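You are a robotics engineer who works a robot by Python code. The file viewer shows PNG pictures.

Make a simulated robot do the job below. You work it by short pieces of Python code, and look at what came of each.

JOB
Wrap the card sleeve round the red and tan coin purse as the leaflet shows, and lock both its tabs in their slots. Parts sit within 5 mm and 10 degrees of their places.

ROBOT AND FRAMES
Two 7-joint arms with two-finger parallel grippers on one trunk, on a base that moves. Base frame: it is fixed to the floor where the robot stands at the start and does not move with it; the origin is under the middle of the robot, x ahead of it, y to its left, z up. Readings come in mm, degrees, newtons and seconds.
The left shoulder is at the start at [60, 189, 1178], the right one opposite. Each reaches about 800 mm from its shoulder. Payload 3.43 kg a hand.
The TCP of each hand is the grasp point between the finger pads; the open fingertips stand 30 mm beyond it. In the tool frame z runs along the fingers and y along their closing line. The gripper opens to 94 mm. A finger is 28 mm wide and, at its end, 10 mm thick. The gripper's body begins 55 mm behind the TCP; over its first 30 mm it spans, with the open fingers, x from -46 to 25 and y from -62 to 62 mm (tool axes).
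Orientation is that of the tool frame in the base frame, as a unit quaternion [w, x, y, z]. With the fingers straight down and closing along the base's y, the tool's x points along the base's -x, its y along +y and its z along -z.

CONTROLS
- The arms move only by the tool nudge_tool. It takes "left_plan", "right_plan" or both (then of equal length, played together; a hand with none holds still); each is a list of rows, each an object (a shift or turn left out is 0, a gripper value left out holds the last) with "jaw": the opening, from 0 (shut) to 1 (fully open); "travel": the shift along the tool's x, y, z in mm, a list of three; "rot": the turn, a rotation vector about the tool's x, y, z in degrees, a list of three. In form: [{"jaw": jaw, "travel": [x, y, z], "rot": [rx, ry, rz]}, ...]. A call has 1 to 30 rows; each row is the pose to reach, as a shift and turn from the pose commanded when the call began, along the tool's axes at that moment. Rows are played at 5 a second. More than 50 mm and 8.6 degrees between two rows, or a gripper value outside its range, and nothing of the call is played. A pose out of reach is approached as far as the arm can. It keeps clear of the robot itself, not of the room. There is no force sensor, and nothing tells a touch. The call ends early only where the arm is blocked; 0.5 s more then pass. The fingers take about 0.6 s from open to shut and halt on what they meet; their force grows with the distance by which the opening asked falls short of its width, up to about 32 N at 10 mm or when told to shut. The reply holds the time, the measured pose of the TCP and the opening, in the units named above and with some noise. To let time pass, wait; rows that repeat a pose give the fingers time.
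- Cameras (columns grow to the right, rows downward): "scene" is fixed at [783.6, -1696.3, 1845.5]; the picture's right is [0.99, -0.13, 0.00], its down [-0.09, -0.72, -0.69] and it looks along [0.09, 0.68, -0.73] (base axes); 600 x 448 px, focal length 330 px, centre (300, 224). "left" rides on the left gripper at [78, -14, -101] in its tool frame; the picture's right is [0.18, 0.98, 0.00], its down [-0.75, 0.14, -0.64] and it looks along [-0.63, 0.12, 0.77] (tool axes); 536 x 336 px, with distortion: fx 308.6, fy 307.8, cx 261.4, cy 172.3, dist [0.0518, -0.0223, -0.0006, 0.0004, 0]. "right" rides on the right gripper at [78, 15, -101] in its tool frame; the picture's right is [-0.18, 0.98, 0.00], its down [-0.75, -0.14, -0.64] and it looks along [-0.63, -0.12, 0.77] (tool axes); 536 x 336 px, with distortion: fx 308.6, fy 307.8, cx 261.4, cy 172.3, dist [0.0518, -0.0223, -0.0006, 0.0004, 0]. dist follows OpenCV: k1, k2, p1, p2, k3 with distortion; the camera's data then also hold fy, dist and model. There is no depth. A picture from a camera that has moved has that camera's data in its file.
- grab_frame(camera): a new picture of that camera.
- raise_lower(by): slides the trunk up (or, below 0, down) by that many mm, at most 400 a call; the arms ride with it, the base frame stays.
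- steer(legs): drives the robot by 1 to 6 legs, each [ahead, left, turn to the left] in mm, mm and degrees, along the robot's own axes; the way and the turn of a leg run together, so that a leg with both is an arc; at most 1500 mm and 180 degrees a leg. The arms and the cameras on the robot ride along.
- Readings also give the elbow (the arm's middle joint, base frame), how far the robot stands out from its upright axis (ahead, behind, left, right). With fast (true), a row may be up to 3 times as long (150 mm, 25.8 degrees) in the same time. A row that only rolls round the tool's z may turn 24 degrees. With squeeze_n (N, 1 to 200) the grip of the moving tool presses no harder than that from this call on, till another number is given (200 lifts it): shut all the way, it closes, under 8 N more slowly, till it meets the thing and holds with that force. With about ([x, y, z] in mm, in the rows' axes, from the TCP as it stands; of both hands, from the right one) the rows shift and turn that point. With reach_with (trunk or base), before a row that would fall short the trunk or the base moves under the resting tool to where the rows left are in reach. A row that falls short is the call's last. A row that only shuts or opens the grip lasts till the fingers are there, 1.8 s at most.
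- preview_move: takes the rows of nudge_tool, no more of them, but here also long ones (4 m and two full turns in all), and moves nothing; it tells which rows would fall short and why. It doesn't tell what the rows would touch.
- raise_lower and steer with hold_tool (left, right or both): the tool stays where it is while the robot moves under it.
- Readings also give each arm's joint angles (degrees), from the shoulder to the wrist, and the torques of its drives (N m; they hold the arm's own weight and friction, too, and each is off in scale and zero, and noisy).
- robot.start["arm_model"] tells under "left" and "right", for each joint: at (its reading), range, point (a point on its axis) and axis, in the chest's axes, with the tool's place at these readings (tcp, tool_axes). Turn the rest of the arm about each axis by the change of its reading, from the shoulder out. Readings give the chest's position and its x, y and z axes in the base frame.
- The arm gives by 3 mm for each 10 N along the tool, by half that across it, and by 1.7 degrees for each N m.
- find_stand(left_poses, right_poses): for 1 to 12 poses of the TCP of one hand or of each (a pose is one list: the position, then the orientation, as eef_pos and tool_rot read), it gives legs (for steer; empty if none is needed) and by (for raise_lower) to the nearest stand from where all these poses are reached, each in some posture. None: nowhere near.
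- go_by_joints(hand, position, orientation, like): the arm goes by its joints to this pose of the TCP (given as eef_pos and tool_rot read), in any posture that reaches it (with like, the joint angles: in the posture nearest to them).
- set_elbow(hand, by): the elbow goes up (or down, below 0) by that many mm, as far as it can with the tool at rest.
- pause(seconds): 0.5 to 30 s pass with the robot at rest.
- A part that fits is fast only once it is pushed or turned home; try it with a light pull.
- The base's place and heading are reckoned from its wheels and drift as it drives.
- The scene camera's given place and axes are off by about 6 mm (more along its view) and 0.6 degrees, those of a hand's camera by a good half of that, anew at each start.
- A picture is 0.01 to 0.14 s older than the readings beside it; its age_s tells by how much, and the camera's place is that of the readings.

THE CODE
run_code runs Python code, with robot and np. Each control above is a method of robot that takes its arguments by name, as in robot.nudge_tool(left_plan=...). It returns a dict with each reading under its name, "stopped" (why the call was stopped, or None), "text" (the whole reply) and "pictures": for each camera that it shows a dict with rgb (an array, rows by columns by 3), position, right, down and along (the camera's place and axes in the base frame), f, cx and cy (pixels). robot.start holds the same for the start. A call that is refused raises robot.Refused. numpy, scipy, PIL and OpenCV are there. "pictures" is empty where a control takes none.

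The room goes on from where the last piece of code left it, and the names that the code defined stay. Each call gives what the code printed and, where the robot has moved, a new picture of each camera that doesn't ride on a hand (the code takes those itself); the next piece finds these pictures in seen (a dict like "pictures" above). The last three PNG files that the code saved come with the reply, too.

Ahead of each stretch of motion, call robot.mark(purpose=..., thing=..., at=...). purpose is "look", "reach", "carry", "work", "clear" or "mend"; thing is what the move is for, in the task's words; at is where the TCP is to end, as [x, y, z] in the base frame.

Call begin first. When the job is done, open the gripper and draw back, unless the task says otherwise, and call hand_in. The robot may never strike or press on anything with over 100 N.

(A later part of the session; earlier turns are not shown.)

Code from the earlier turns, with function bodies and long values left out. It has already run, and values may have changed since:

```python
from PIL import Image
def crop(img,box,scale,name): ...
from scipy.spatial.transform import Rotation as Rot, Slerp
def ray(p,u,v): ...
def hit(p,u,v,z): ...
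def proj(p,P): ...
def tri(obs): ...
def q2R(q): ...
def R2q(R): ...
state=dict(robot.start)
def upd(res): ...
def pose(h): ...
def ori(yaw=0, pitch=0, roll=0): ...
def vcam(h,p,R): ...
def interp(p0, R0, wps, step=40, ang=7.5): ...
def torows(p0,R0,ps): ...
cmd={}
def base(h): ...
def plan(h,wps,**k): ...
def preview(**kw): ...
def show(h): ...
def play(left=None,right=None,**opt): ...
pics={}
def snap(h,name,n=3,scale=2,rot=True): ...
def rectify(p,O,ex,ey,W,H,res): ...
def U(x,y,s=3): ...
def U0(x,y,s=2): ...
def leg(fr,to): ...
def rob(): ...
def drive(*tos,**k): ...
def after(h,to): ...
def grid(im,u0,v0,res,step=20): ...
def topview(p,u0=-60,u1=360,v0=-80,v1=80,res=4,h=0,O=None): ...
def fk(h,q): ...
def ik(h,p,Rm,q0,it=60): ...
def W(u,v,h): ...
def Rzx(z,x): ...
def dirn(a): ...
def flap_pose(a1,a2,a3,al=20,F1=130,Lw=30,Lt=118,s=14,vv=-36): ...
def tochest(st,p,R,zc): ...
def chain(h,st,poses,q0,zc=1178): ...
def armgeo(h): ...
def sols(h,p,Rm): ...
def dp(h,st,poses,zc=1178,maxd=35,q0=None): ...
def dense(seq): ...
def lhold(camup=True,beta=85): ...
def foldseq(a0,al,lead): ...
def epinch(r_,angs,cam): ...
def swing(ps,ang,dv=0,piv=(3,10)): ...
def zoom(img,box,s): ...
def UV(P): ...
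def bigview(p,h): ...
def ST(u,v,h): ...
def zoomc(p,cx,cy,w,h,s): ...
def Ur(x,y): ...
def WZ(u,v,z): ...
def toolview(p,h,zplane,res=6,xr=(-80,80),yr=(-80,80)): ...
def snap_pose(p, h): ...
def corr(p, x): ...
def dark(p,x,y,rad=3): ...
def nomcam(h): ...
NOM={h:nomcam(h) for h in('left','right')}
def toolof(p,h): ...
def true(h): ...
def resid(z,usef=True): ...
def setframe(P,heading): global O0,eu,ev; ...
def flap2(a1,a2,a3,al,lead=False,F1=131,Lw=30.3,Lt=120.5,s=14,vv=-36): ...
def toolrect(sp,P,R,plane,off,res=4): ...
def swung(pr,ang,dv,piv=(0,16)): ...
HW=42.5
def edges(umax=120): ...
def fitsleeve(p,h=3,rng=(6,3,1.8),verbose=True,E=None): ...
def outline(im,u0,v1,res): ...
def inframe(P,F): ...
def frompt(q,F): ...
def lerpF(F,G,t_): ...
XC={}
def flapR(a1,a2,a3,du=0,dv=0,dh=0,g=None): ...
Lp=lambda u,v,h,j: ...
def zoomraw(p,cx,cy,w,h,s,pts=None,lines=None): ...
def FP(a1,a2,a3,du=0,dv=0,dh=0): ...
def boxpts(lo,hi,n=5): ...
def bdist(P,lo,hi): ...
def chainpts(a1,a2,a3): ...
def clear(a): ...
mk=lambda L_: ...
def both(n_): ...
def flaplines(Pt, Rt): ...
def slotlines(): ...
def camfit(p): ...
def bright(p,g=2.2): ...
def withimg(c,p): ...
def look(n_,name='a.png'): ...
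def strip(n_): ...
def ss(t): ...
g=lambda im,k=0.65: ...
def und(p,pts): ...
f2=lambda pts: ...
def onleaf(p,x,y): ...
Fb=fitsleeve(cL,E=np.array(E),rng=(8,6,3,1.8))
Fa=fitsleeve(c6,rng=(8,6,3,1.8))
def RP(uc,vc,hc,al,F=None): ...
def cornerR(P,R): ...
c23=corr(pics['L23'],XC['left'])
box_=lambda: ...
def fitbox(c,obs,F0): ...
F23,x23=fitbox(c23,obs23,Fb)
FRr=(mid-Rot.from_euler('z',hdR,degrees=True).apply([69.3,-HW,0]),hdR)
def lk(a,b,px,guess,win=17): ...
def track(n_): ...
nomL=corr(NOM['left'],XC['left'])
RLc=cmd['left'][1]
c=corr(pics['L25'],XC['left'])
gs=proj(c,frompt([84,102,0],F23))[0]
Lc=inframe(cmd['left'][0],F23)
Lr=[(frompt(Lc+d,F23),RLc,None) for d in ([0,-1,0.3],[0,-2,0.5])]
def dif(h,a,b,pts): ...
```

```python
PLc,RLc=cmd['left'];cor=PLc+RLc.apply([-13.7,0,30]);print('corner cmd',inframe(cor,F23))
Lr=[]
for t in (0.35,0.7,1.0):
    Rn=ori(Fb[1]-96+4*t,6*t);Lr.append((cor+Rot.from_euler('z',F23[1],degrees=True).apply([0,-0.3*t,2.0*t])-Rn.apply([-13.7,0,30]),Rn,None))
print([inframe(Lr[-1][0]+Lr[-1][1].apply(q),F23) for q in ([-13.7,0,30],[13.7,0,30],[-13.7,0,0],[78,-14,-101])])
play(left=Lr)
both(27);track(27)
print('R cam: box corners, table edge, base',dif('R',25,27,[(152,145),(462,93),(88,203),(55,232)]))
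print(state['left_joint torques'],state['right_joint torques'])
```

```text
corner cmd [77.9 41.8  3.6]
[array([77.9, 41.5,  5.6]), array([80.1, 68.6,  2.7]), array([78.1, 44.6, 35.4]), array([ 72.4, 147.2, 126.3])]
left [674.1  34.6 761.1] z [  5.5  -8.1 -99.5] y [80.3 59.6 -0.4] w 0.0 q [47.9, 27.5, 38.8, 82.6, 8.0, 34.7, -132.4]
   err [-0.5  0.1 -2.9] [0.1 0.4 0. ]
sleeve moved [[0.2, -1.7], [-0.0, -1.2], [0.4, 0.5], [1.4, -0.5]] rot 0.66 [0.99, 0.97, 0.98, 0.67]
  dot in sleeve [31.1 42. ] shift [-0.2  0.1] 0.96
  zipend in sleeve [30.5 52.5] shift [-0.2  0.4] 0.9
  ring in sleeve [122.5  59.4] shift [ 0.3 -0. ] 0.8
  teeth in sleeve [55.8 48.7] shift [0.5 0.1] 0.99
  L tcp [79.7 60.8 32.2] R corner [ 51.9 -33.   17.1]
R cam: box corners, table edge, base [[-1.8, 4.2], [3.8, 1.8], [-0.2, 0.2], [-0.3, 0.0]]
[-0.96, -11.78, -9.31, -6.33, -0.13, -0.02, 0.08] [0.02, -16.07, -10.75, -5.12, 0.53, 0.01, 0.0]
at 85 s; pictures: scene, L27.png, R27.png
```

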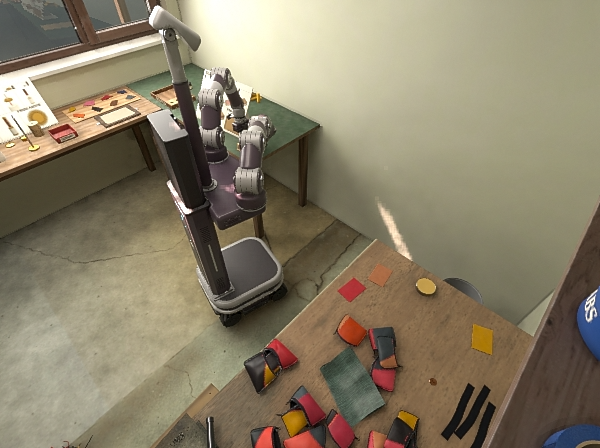

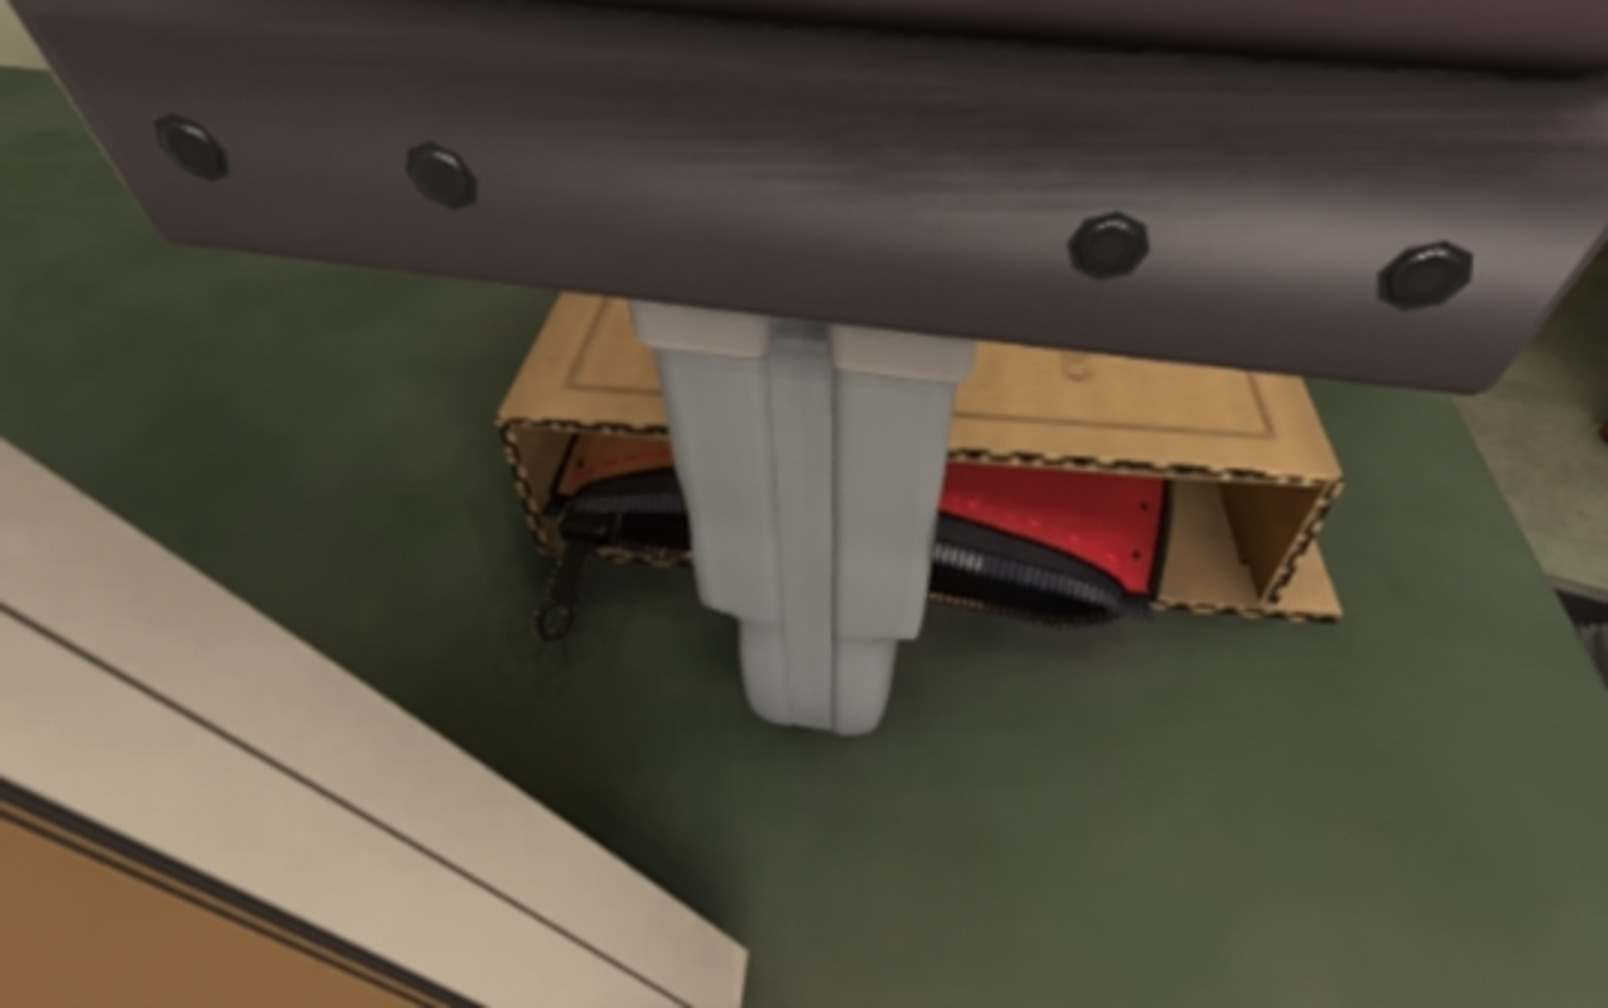

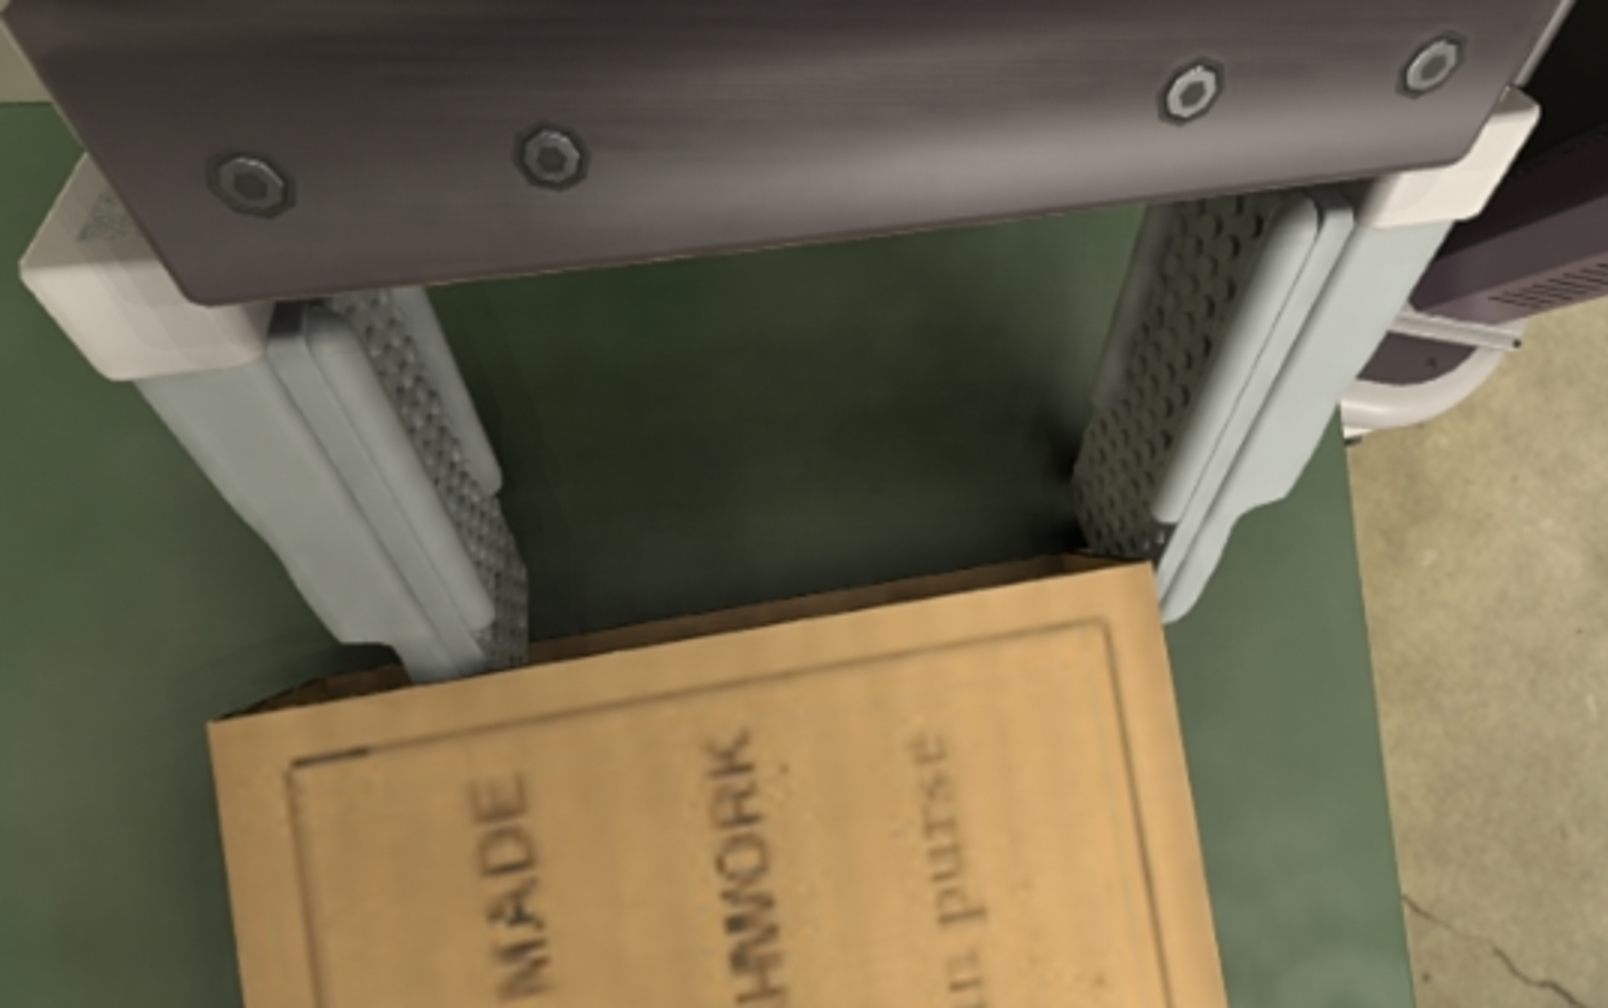

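```python
Lc=inframe(cmd['left'][0],F23);RLc=cmd['left'][1]
Lr=[(frompt(Lc+d,F23),RLc,None) for d in ([0,-0.8,0.6],[0,-2.0,1.0])]
play(left=Lr)
both(28);track(28)
print('R cam: box corners',dif('R',27,28,[(152,148),(466,95),(88,203),(55,232)]))
print('L cam: sleeve, purse, leaflet',dif('L',27,28,[(90,131),(90,176),(368,195),(156,151),(153,133),(351,129),(286,19)]))
print(state['left_joint torques'],state['right_joint torques'])
```

```text
left [674.9  33.7 763.9] z [  5.6  -8.  -99.5] y [80.3 59.6 -0.2] w 0.0 q [47.6, 27.0, 38.9, 82.9, 7.9, 34.6, -132.1]
   err [-1.   0.7 -1.1] [0.2 0.4 0. ]
sleeve moved [[-0.4, -1.9], [-0.5, -1.5], [-0.1, 0.2], [0.7, -0.5]] rot 0.69 [0.99, 0.98, 0.98, 0.79]
  dot in sleeve [31.  41.6] shift [-0.3 -0.3] 0.94
  zipend in sleeve [30.4 52.3] shift [-0.2  0.2] 0.9
  ring in sleeve [122.5  59.3] shift [ 0.3 -0.1] 0.61
  teeth in sleeve [55.7 48.5] shift [ 0.4 -0.2] 0.99
  L tcp [78.9 58.6 33.6] R corner [ 51.9 -33.1  17.1]
R cam: box corners [[0.2, -0.3], [-0.3, -0.8], [0.0, -0.2], [0.0, 0.0]]
L cam: sleeve, purse, leaflet [[0.2, -4.8], [0.5, -5.2], [1.3, -5.2], [0.7, -4.3], [0.5, -4.7], [1.2, -5.3], [1.3, -7.0]]
[-0.57, -11.78, -8.82, -6.13, -0.19, 0.04, 0.04] [-0.07, -15.85, -10.82, -5.15, 0.52, 0.06, -0.01]
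at 85 s; pictures: scene, L28.png, R28.png
```

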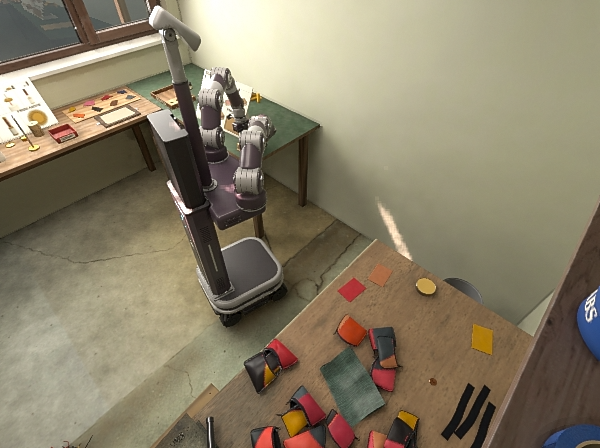

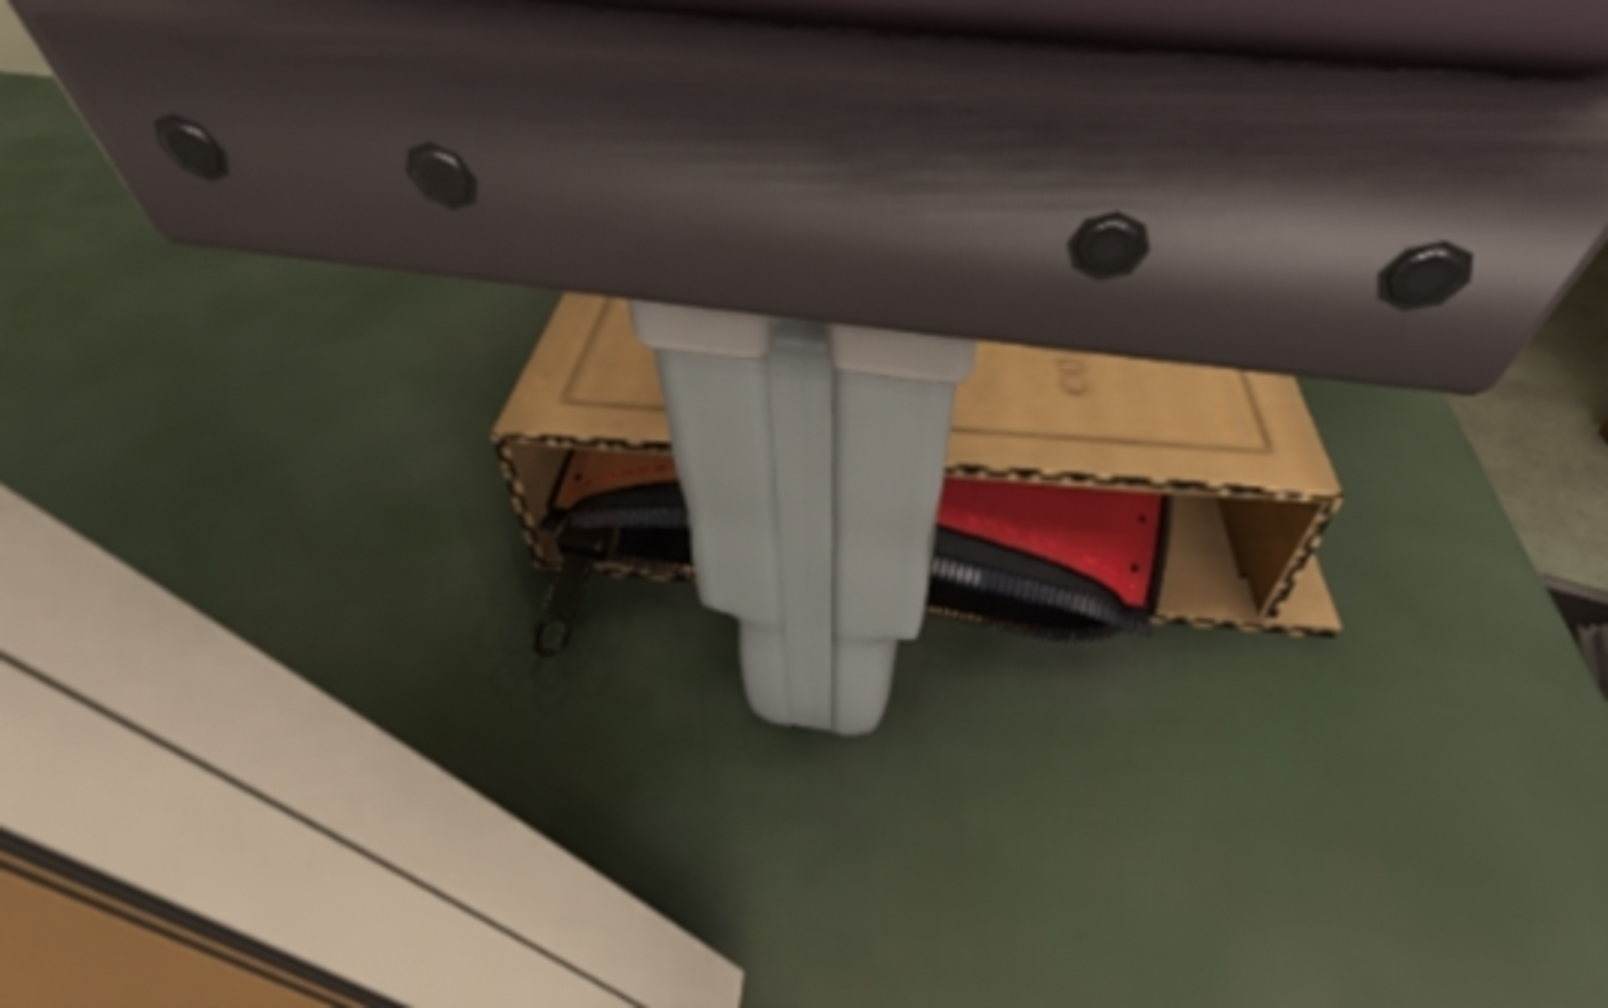

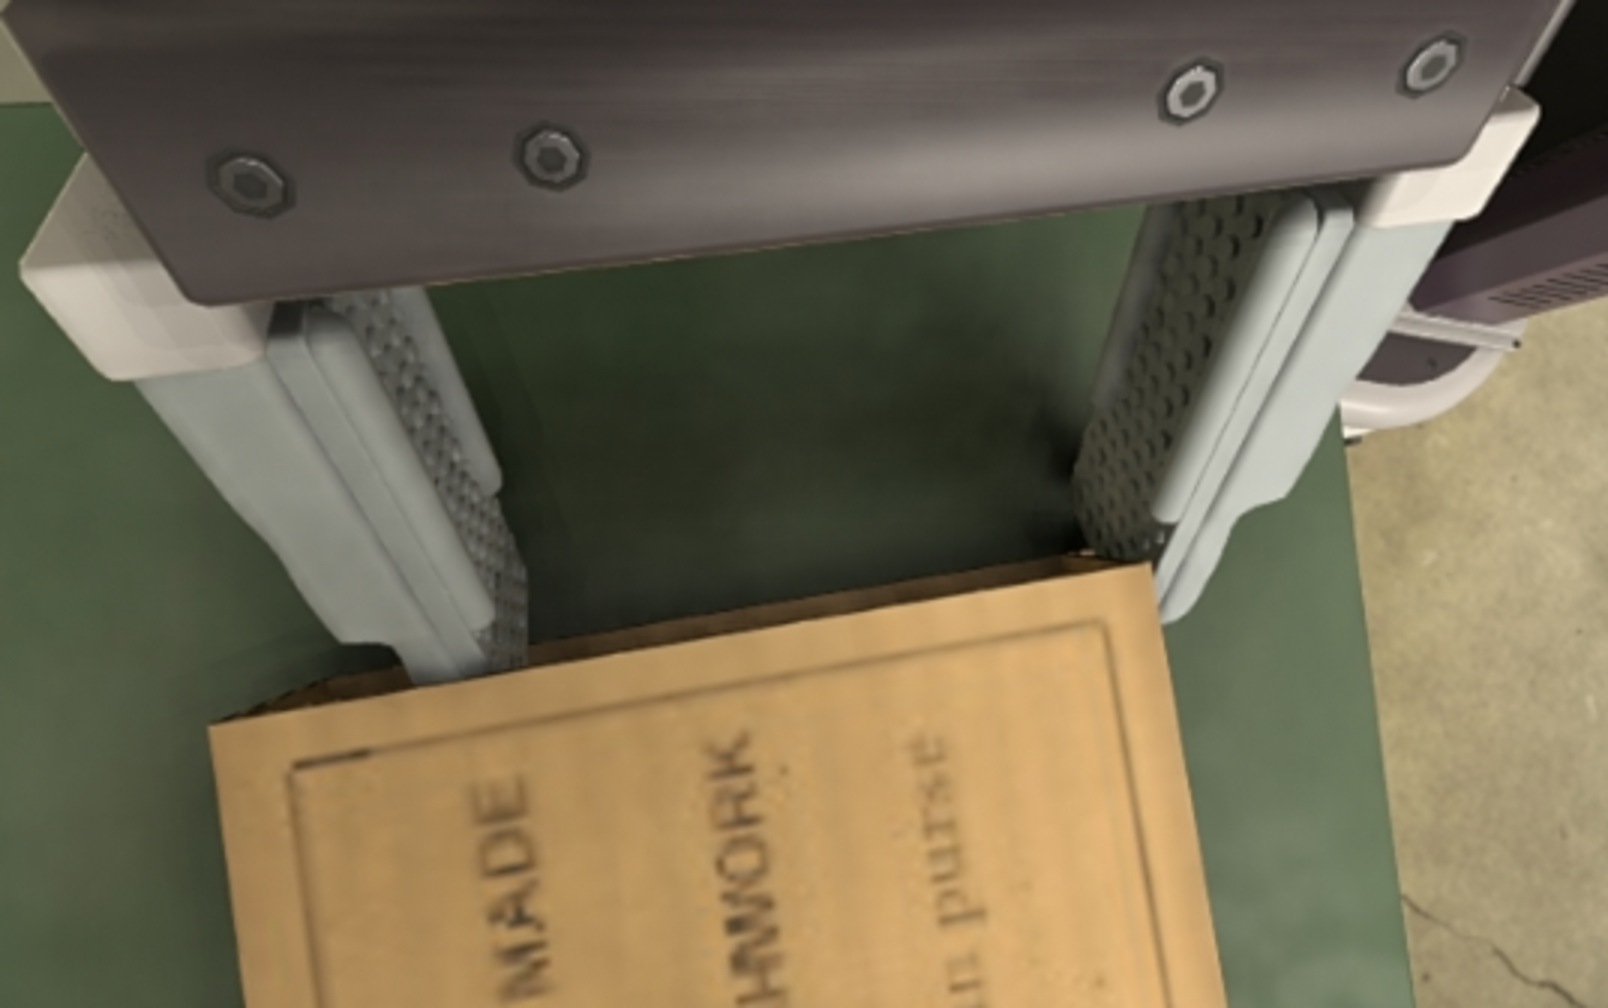

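```python
PLc,RLc=cmd['left'];piv=PLc+RLc.apply([-13.7,0,22]);Zf=Rot.from_euler('z',F23[1],degrees=True)
Lr=[];Rr=[]
for t in (0.35,0.7,1.0):
    Rn=ori(Fb[1]-92,6+4*t);Lr.append((piv+Zf.apply([0,-1.6*t,0.5*t])-Rn.apply([-13.7,0,22]),Rn,None))
    Rr.append((cmd['right'][0]+Zf.apply([0,0.7*t,0]),cmd['right'][1],None))
print([inframe(Lr[-1][0]+Lr[-1][1].apply(q),F23) for q in ([-13.7,0,30],[13.7,0,30],[-13.7,0,0],[78,-14,-101])])
play(left=Lr,right=Rr)
both(29);track(29)
print('R cam: box corners',dif('R',28,29,[(152,148),(466,95),(88,203),(55,232)]))
print(state['left_joint torques'],state['right_joint torques'])
```

```text
[array([77.8, 37.3,  7.2]), array([80. , 64.2,  2.4]), array([78.3, 42.5, 36.7]), array([ 73. , 151.1, 120.3])]
left [676.3  34.4 762.2] z [ 10.1 -14.  -98.5] y [80.5 59.3 -0.2] w 0.0 q [49.3, 29.0, 38.1, 81.0, 12.5, 38.6, -137.5]
   err [ 0.2  1.5 -2.1] [-0.   0.1 -0.1]
right [733.5 -73.4 762.6] z [-40.5  45.9 -79.1] y [75.3 65.8 -0.4] w 91.4 q [-52.3, 55.8, 30.5, 43.6, -127.1, -38.7, -93.7]
   err [ 0.4 -0.9 -0.7] [-0.4 -0.  -0.1]
sleeve moved [[-0.1, -3.2], [-0.4, -3.2], [0.8, -1.1], [1.4, -2.1]] rot 0.72 [0.99, 0.96, 0.97, 0.81]
  dot in sleeve [30.3 39.7] shift [-1.  -2.2] 0.97
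  zipend in sleeve [31.3 54. ] shift [0.6 1.9] 0.78
  ring in sleeve [122.   58.2] shift [-0.1 -1.2] 0.83
  teeth in sleeve [55.  46.4] shift [-0.3 -2.2] 0.99
  L tcp [79.6 56.9 33.3] R corner [ 51.9 -33.1  17.1]
R cam: box corners [[0.0, 0.0], [-0.3, -0.3], [0.0, 0.0], [-0.2, 0.0]]
[-0.39, -12.29, -9.84, -5.93, -0.03, 0.08, 0.08] [-0.04, -16.24, -10.73, -5.0, 0.53, 0.03, -0.01]
at 86 s; pictures: scene, L29.png, R29.png
```

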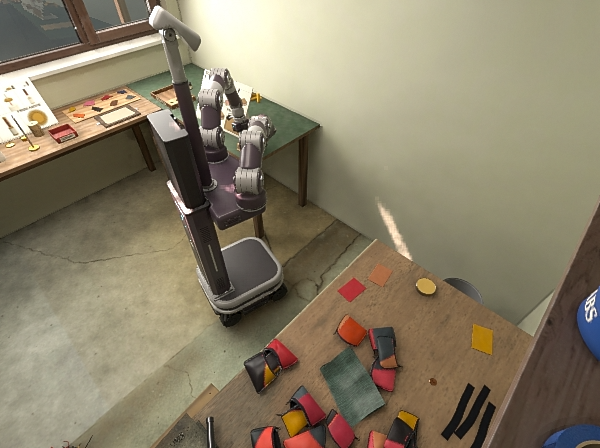

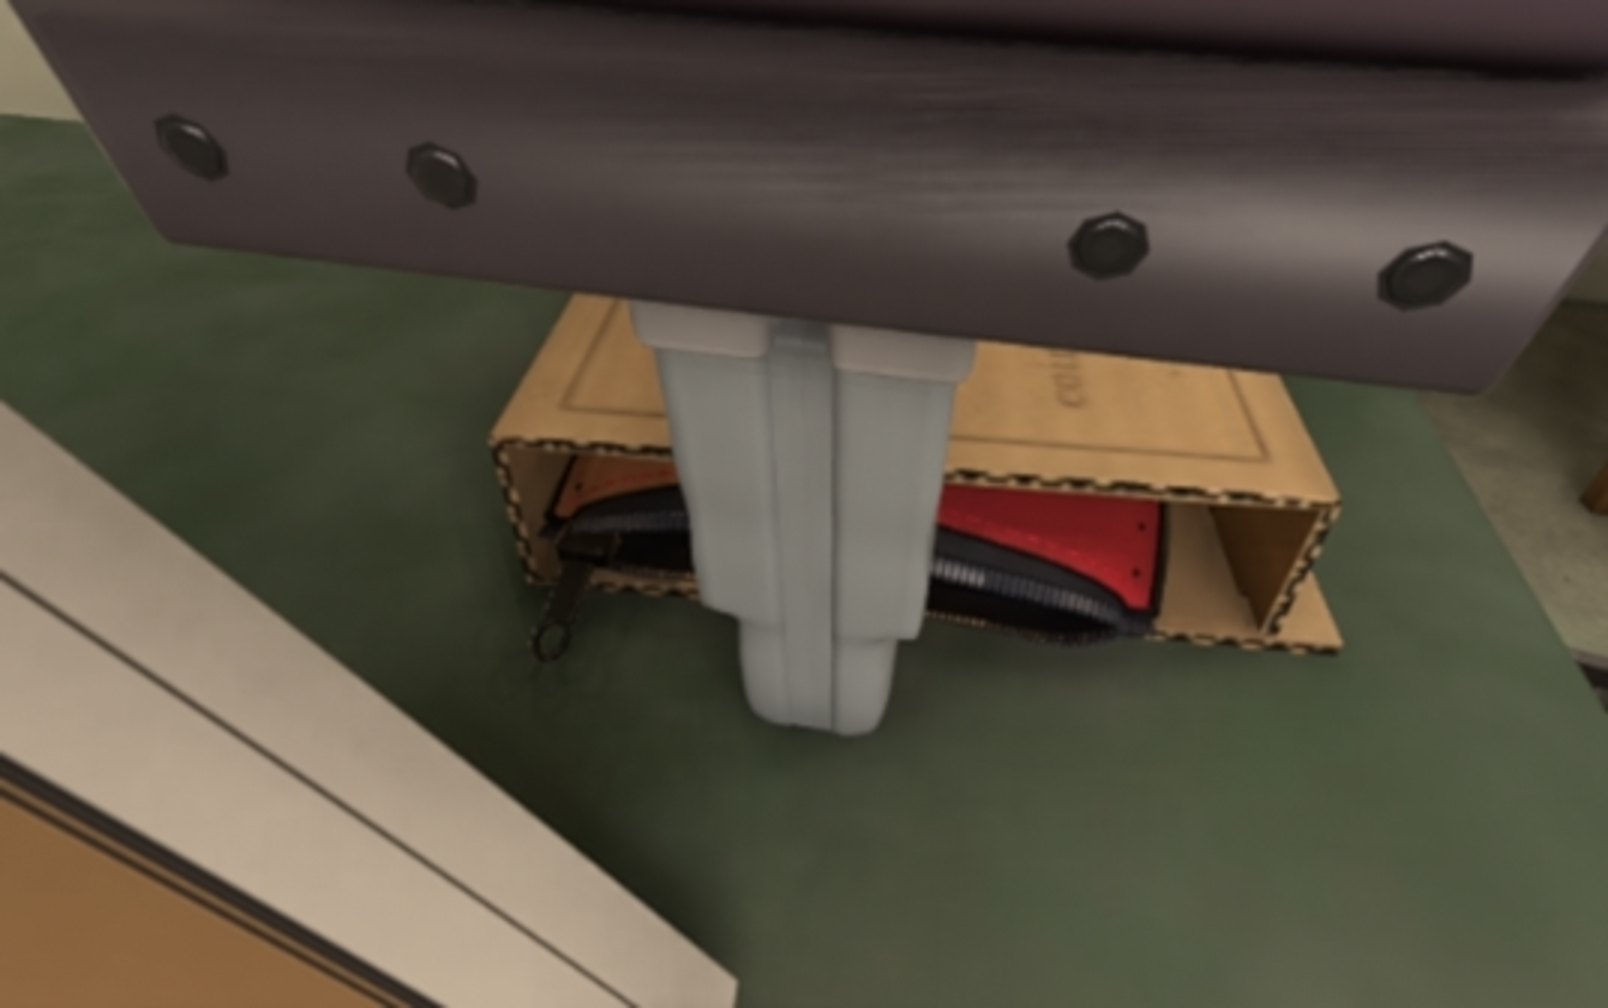

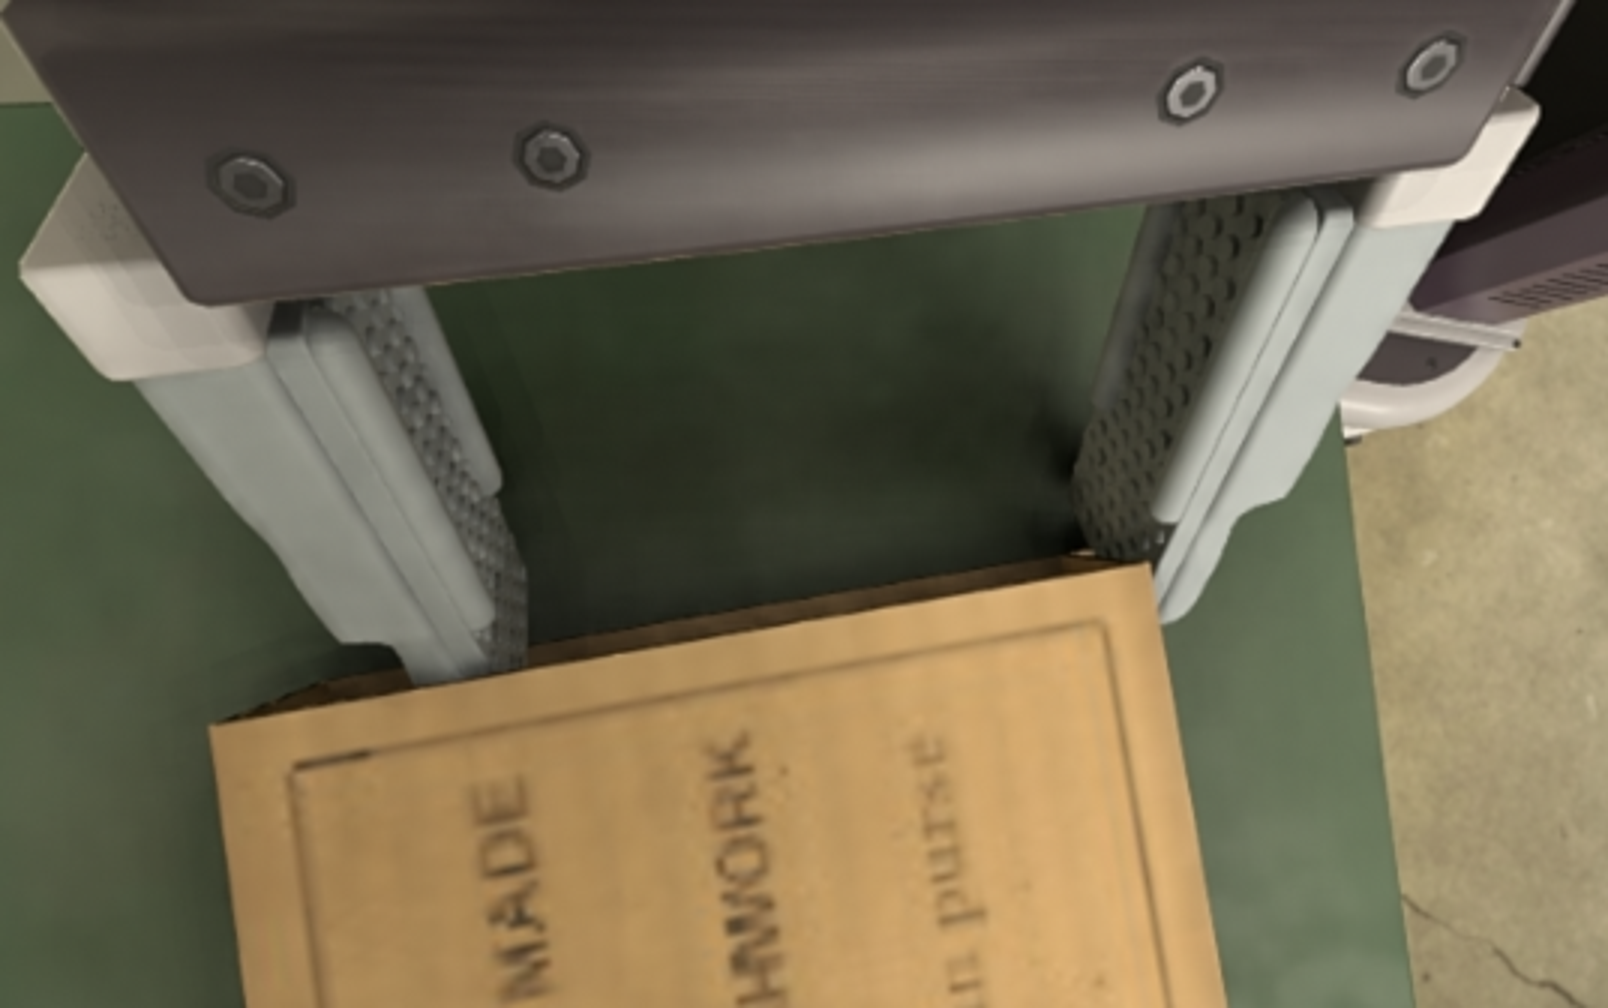

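```python
PRc,RRc=cmd['right'];piv=PRc+RRc.apply([13.7,0,30-17.7]);print('pivot cmd',inframe(piv,FRr),'true',inframe(toolof(pics['R29'],'right')[0]+RRc.apply([13.7,0,12.3]),FRr))
Rr=[];Lr=[]
for t in (0.3,0.65,1.0):
    Rn=RP(0,0,0,52-7*t)[1];Rr.append((piv+Zf.apply([0,0.2*t,1.0*t])-Rn.apply([13.7,0,12.3]),Rn,None))
    Lr.append((cmd['left'][0]+Zf.apply([0,-0.5*t,0]),cmd['left'][1],None))
print([inframe(Rr[-1][0]+Rr[-1][1].apply(q),FRr) for q in ([13.7,0,30],[-13.7,0,30])])
play(left=Lr,right=Rr)
both(30);track(30)
print('L cam: sleeve, purse, leaflet',dif('L',29,30,[(90,120),(90,168),(370,188),(156,145),(212,144),(351,122),(289,9)]))
print(state['left_joint torques'],state['right_joint torques'])
```

```text
pivot cmd [ 51.7 -44.6  32. ] true [ 51.9 -44.   31.1]
[array([ 51.7, -31.9,  20.5]), array([ 51.7, -51.3,   1.2])]
left [676.5  34.7 762.3] z [ 10.1 -14.  -98.5] y [80.5 59.3 -0.2] w 0.0 q [49.3, 29.0, 38.1, 81.0, 12.6, 38.6, -137.5]
   err [ 0.1  2.1 -2. ] [-0.   0.1 -0.1]
right [733.7 -72.3 762.3] z [-46.4  53.2 -70.8] y [75.4 65.7 -0.1] w 91.4 q [-50.5, 54.4, 36.7, 40.8, -114.1, -40.0, -106.3]
   err [0.7 0.1 0.2] [-0.1 -0.  -0.1]
sleeve moved [[-0.2, -4.0], [-0.6, -3.5], [0.4, 1.1], [1.2, -0.1]] rot 1.9 [0.99, 0.97, 0.97, 0.85]
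  dot in sleeve [30.4 38.9] shift [-0.9 -3. ] 0.97
  zipend in sleeve [31.4 53.7] shift [0.7 1.6] 0.79
  ring in sleeve [122.1  57.1] shift [-0.1 -2.3] 0.71
  teeth in sleeve [55.  45.6] shift [-0.3 -3. ] 0.99
  L tcp [80.  57.  33.4] R corner [ 53.8 -32.8  20.1]
L cam: sleeve, purse, leaflet [[-0.5, 1.2], [-1.0, 0.5], [0.2, -3.0], [-0.5, 1.5], [-1.3, 0.3], [-1.3, -1.5], [-1.0, -0.2]]
[-0.76, -12.08, -9.33, -5.19, -0.08, 0.09, 0.06] [0.03, -15.21, -10.92, -5.33, 0.6, -0.2, 0.04]
at 87 s; pictures: scene, L30.png, R30.png
```

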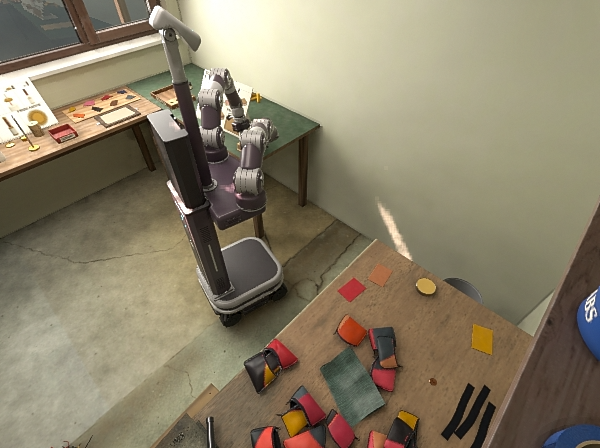

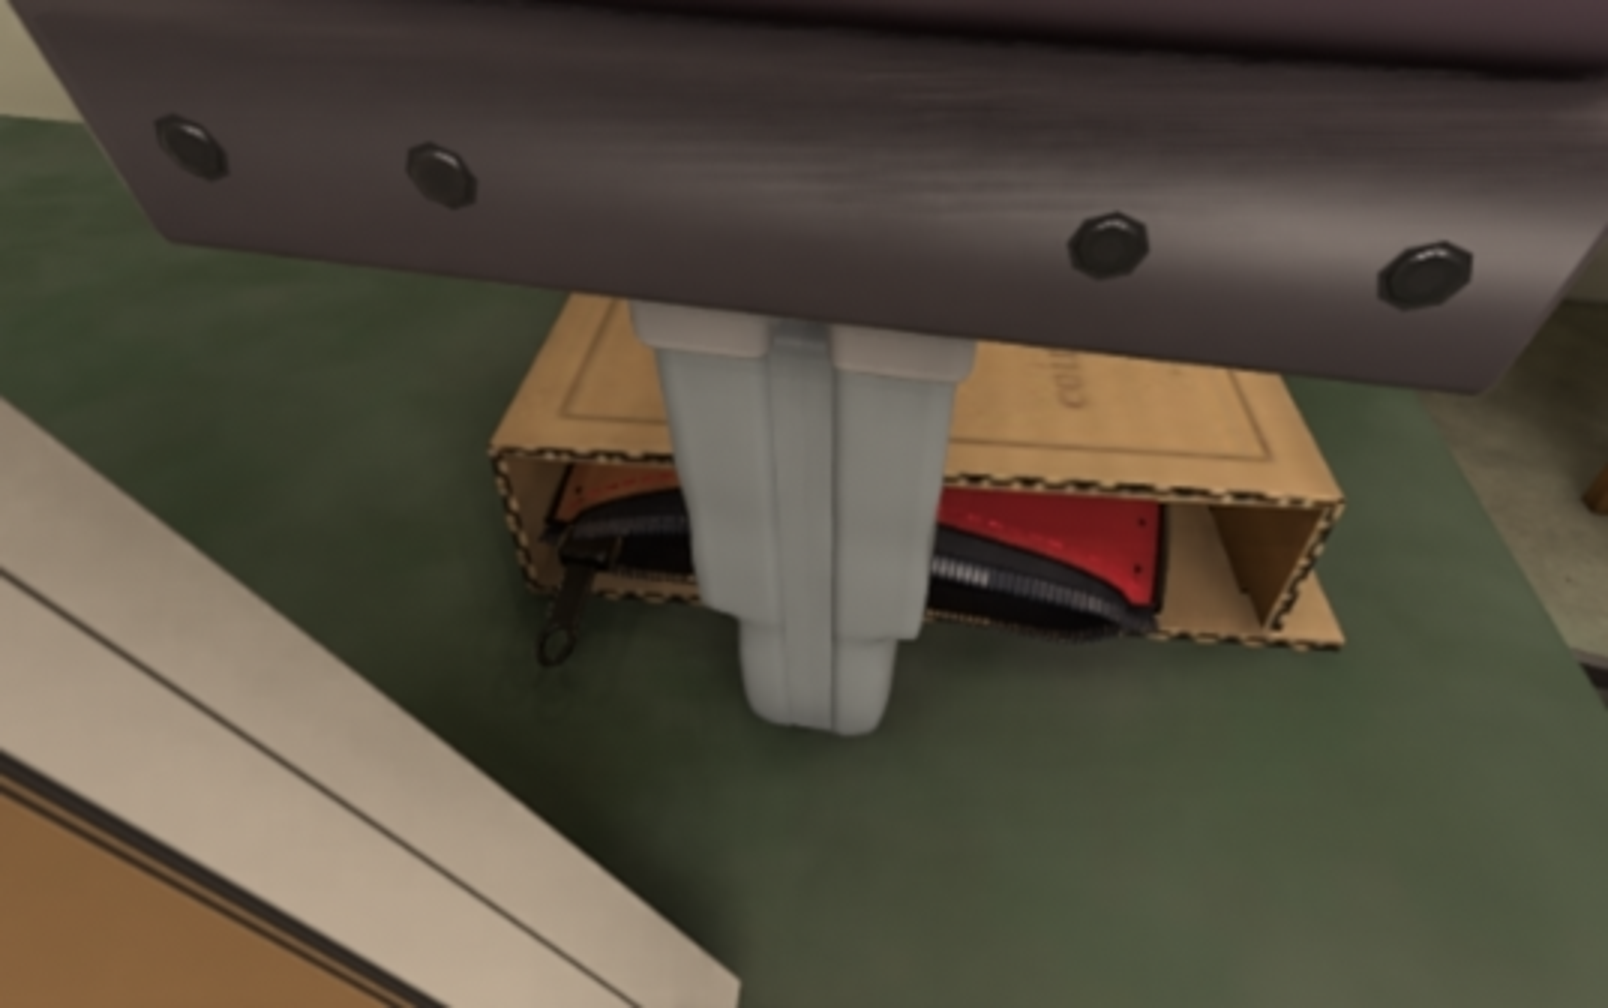

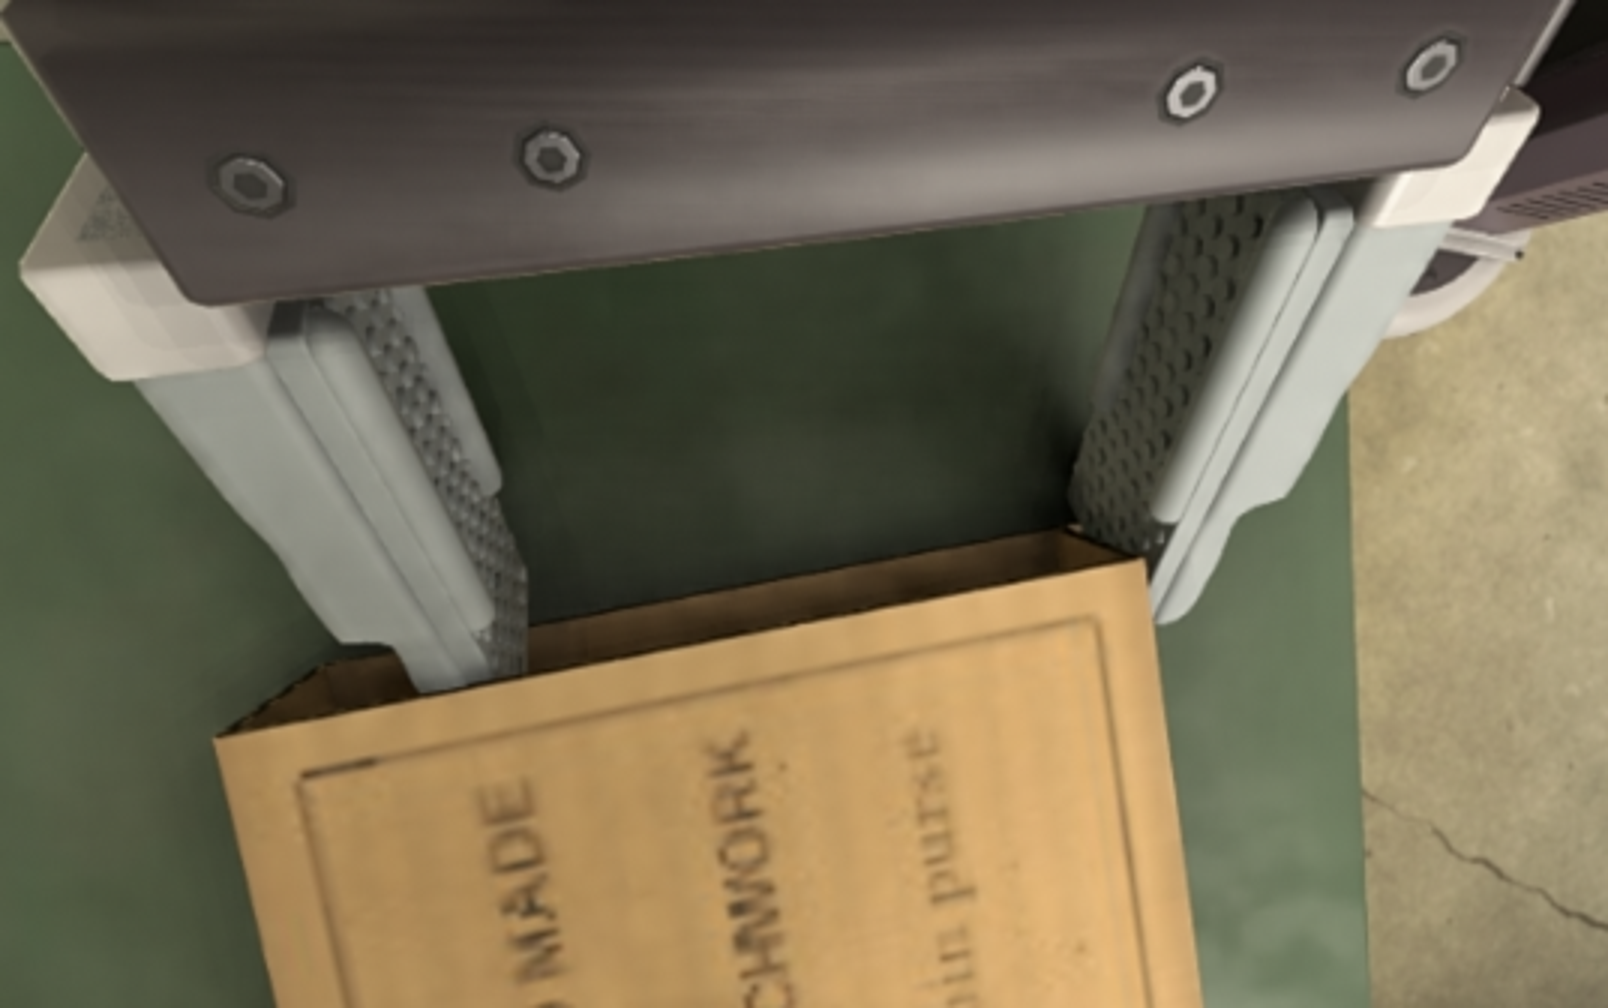

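```python
nomR=corr(NOM['right'],XC['right'])
for n_,(a,b) in {23:((1110,588),(178,786)),24:((1152,573),(219,728)),26:((1153,567),(212,722)),29:((1151,562),(209,725)),30:((1146,559),(214,738))}.items():
    c=corr(pics['R%d'%n_],XC['right']);pa=(536-a[0]/3-.5,336-a[1]/3-.5);pb=(536-b[0]/3-.5,336-b[1]/3-.5)
    hs=np.arange(28,42,0.05);Ls=np.array([np.linalg.norm(hit(c,*pa,730+h_)-hit(c,*pb,730+h_)) for h_ in hs]);h_=hs[np.abs(Ls-123.63).argmin()]
    A=hit(c,*pa,730+h_);B=hit(c,*pb,730+h_);hd=np.degrees(np.arctan2(*(B-A)[[1,0]]));F=(A-Rot.from_euler('z',hd,degrees=True).apply([7.5,-HW,32.5]),hd)
    P,R=toolof(pics['R%d'%n_],'right')
    print(n_,'top h',round(h_,1),'hd',round(hd,1),'inner corner',inframe(P+R.apply([13.7,-45.7,30]),F),'outer',inframe(P+R.apply([13.7,45.7,30]),F),'rail start',inframe(P+R.apply([13.7,-45.7,8]),F))
print(proj(nomR,[[13.7,45.7,30],[13.7,-45.7,30],[-13.7,45.7,30],[-13.7,-45.7,30]]).round(1))
Image.fromarray(np.hstack([g(zoomraw(pics['R23'],150,150,80,90,9),0.6),g(zoomraw(pics['R30'],380,125,90,90,9),0.6)])).save('a.png')
Image.fromarray(g(zoomraw(pics['L30'],235,150,310,110,5),0.45)[::-1,::-1]).save('b.png')
```

```text
23 top h 32.5 hd 41.2 inner corner [  0.8 -33.9  17.9] outer [ 92.1 -38.2  18. ] rail start [  0.1 -47.4  35.3]
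24 top h 32.6 hd 41.4 inner corner [  6.5 -32.9  17.1] outer [ 97.9 -33.5  16.9] rail start [  6.4 -46.4  34.5]
26 top h 33.5 hd 41.2 inner corner [  6.3 -32.   16.1] outer [ 97.7 -32.5  15.8] rail start [  6.2 -45.5  33.5]
29 top h 33.8 hd 41.8 inner corner [  6.1 -31.2  15.9] outer [ 97.5 -32.5  15.7] rail start [  5.9 -44.7  33.3]
30 top h 34.5 hd 42.9 inner corner [  6.1 -28.9  18.2] outer [ 97.4 -31.8  18.1] rail start [  5.6 -44.4  33.7]
[[358.4  94. ]
 [161.5 126.4]
 [357.4 144.7]
 [181.6 170.2]]
at 87 s; pictures: a.png, b.png
```

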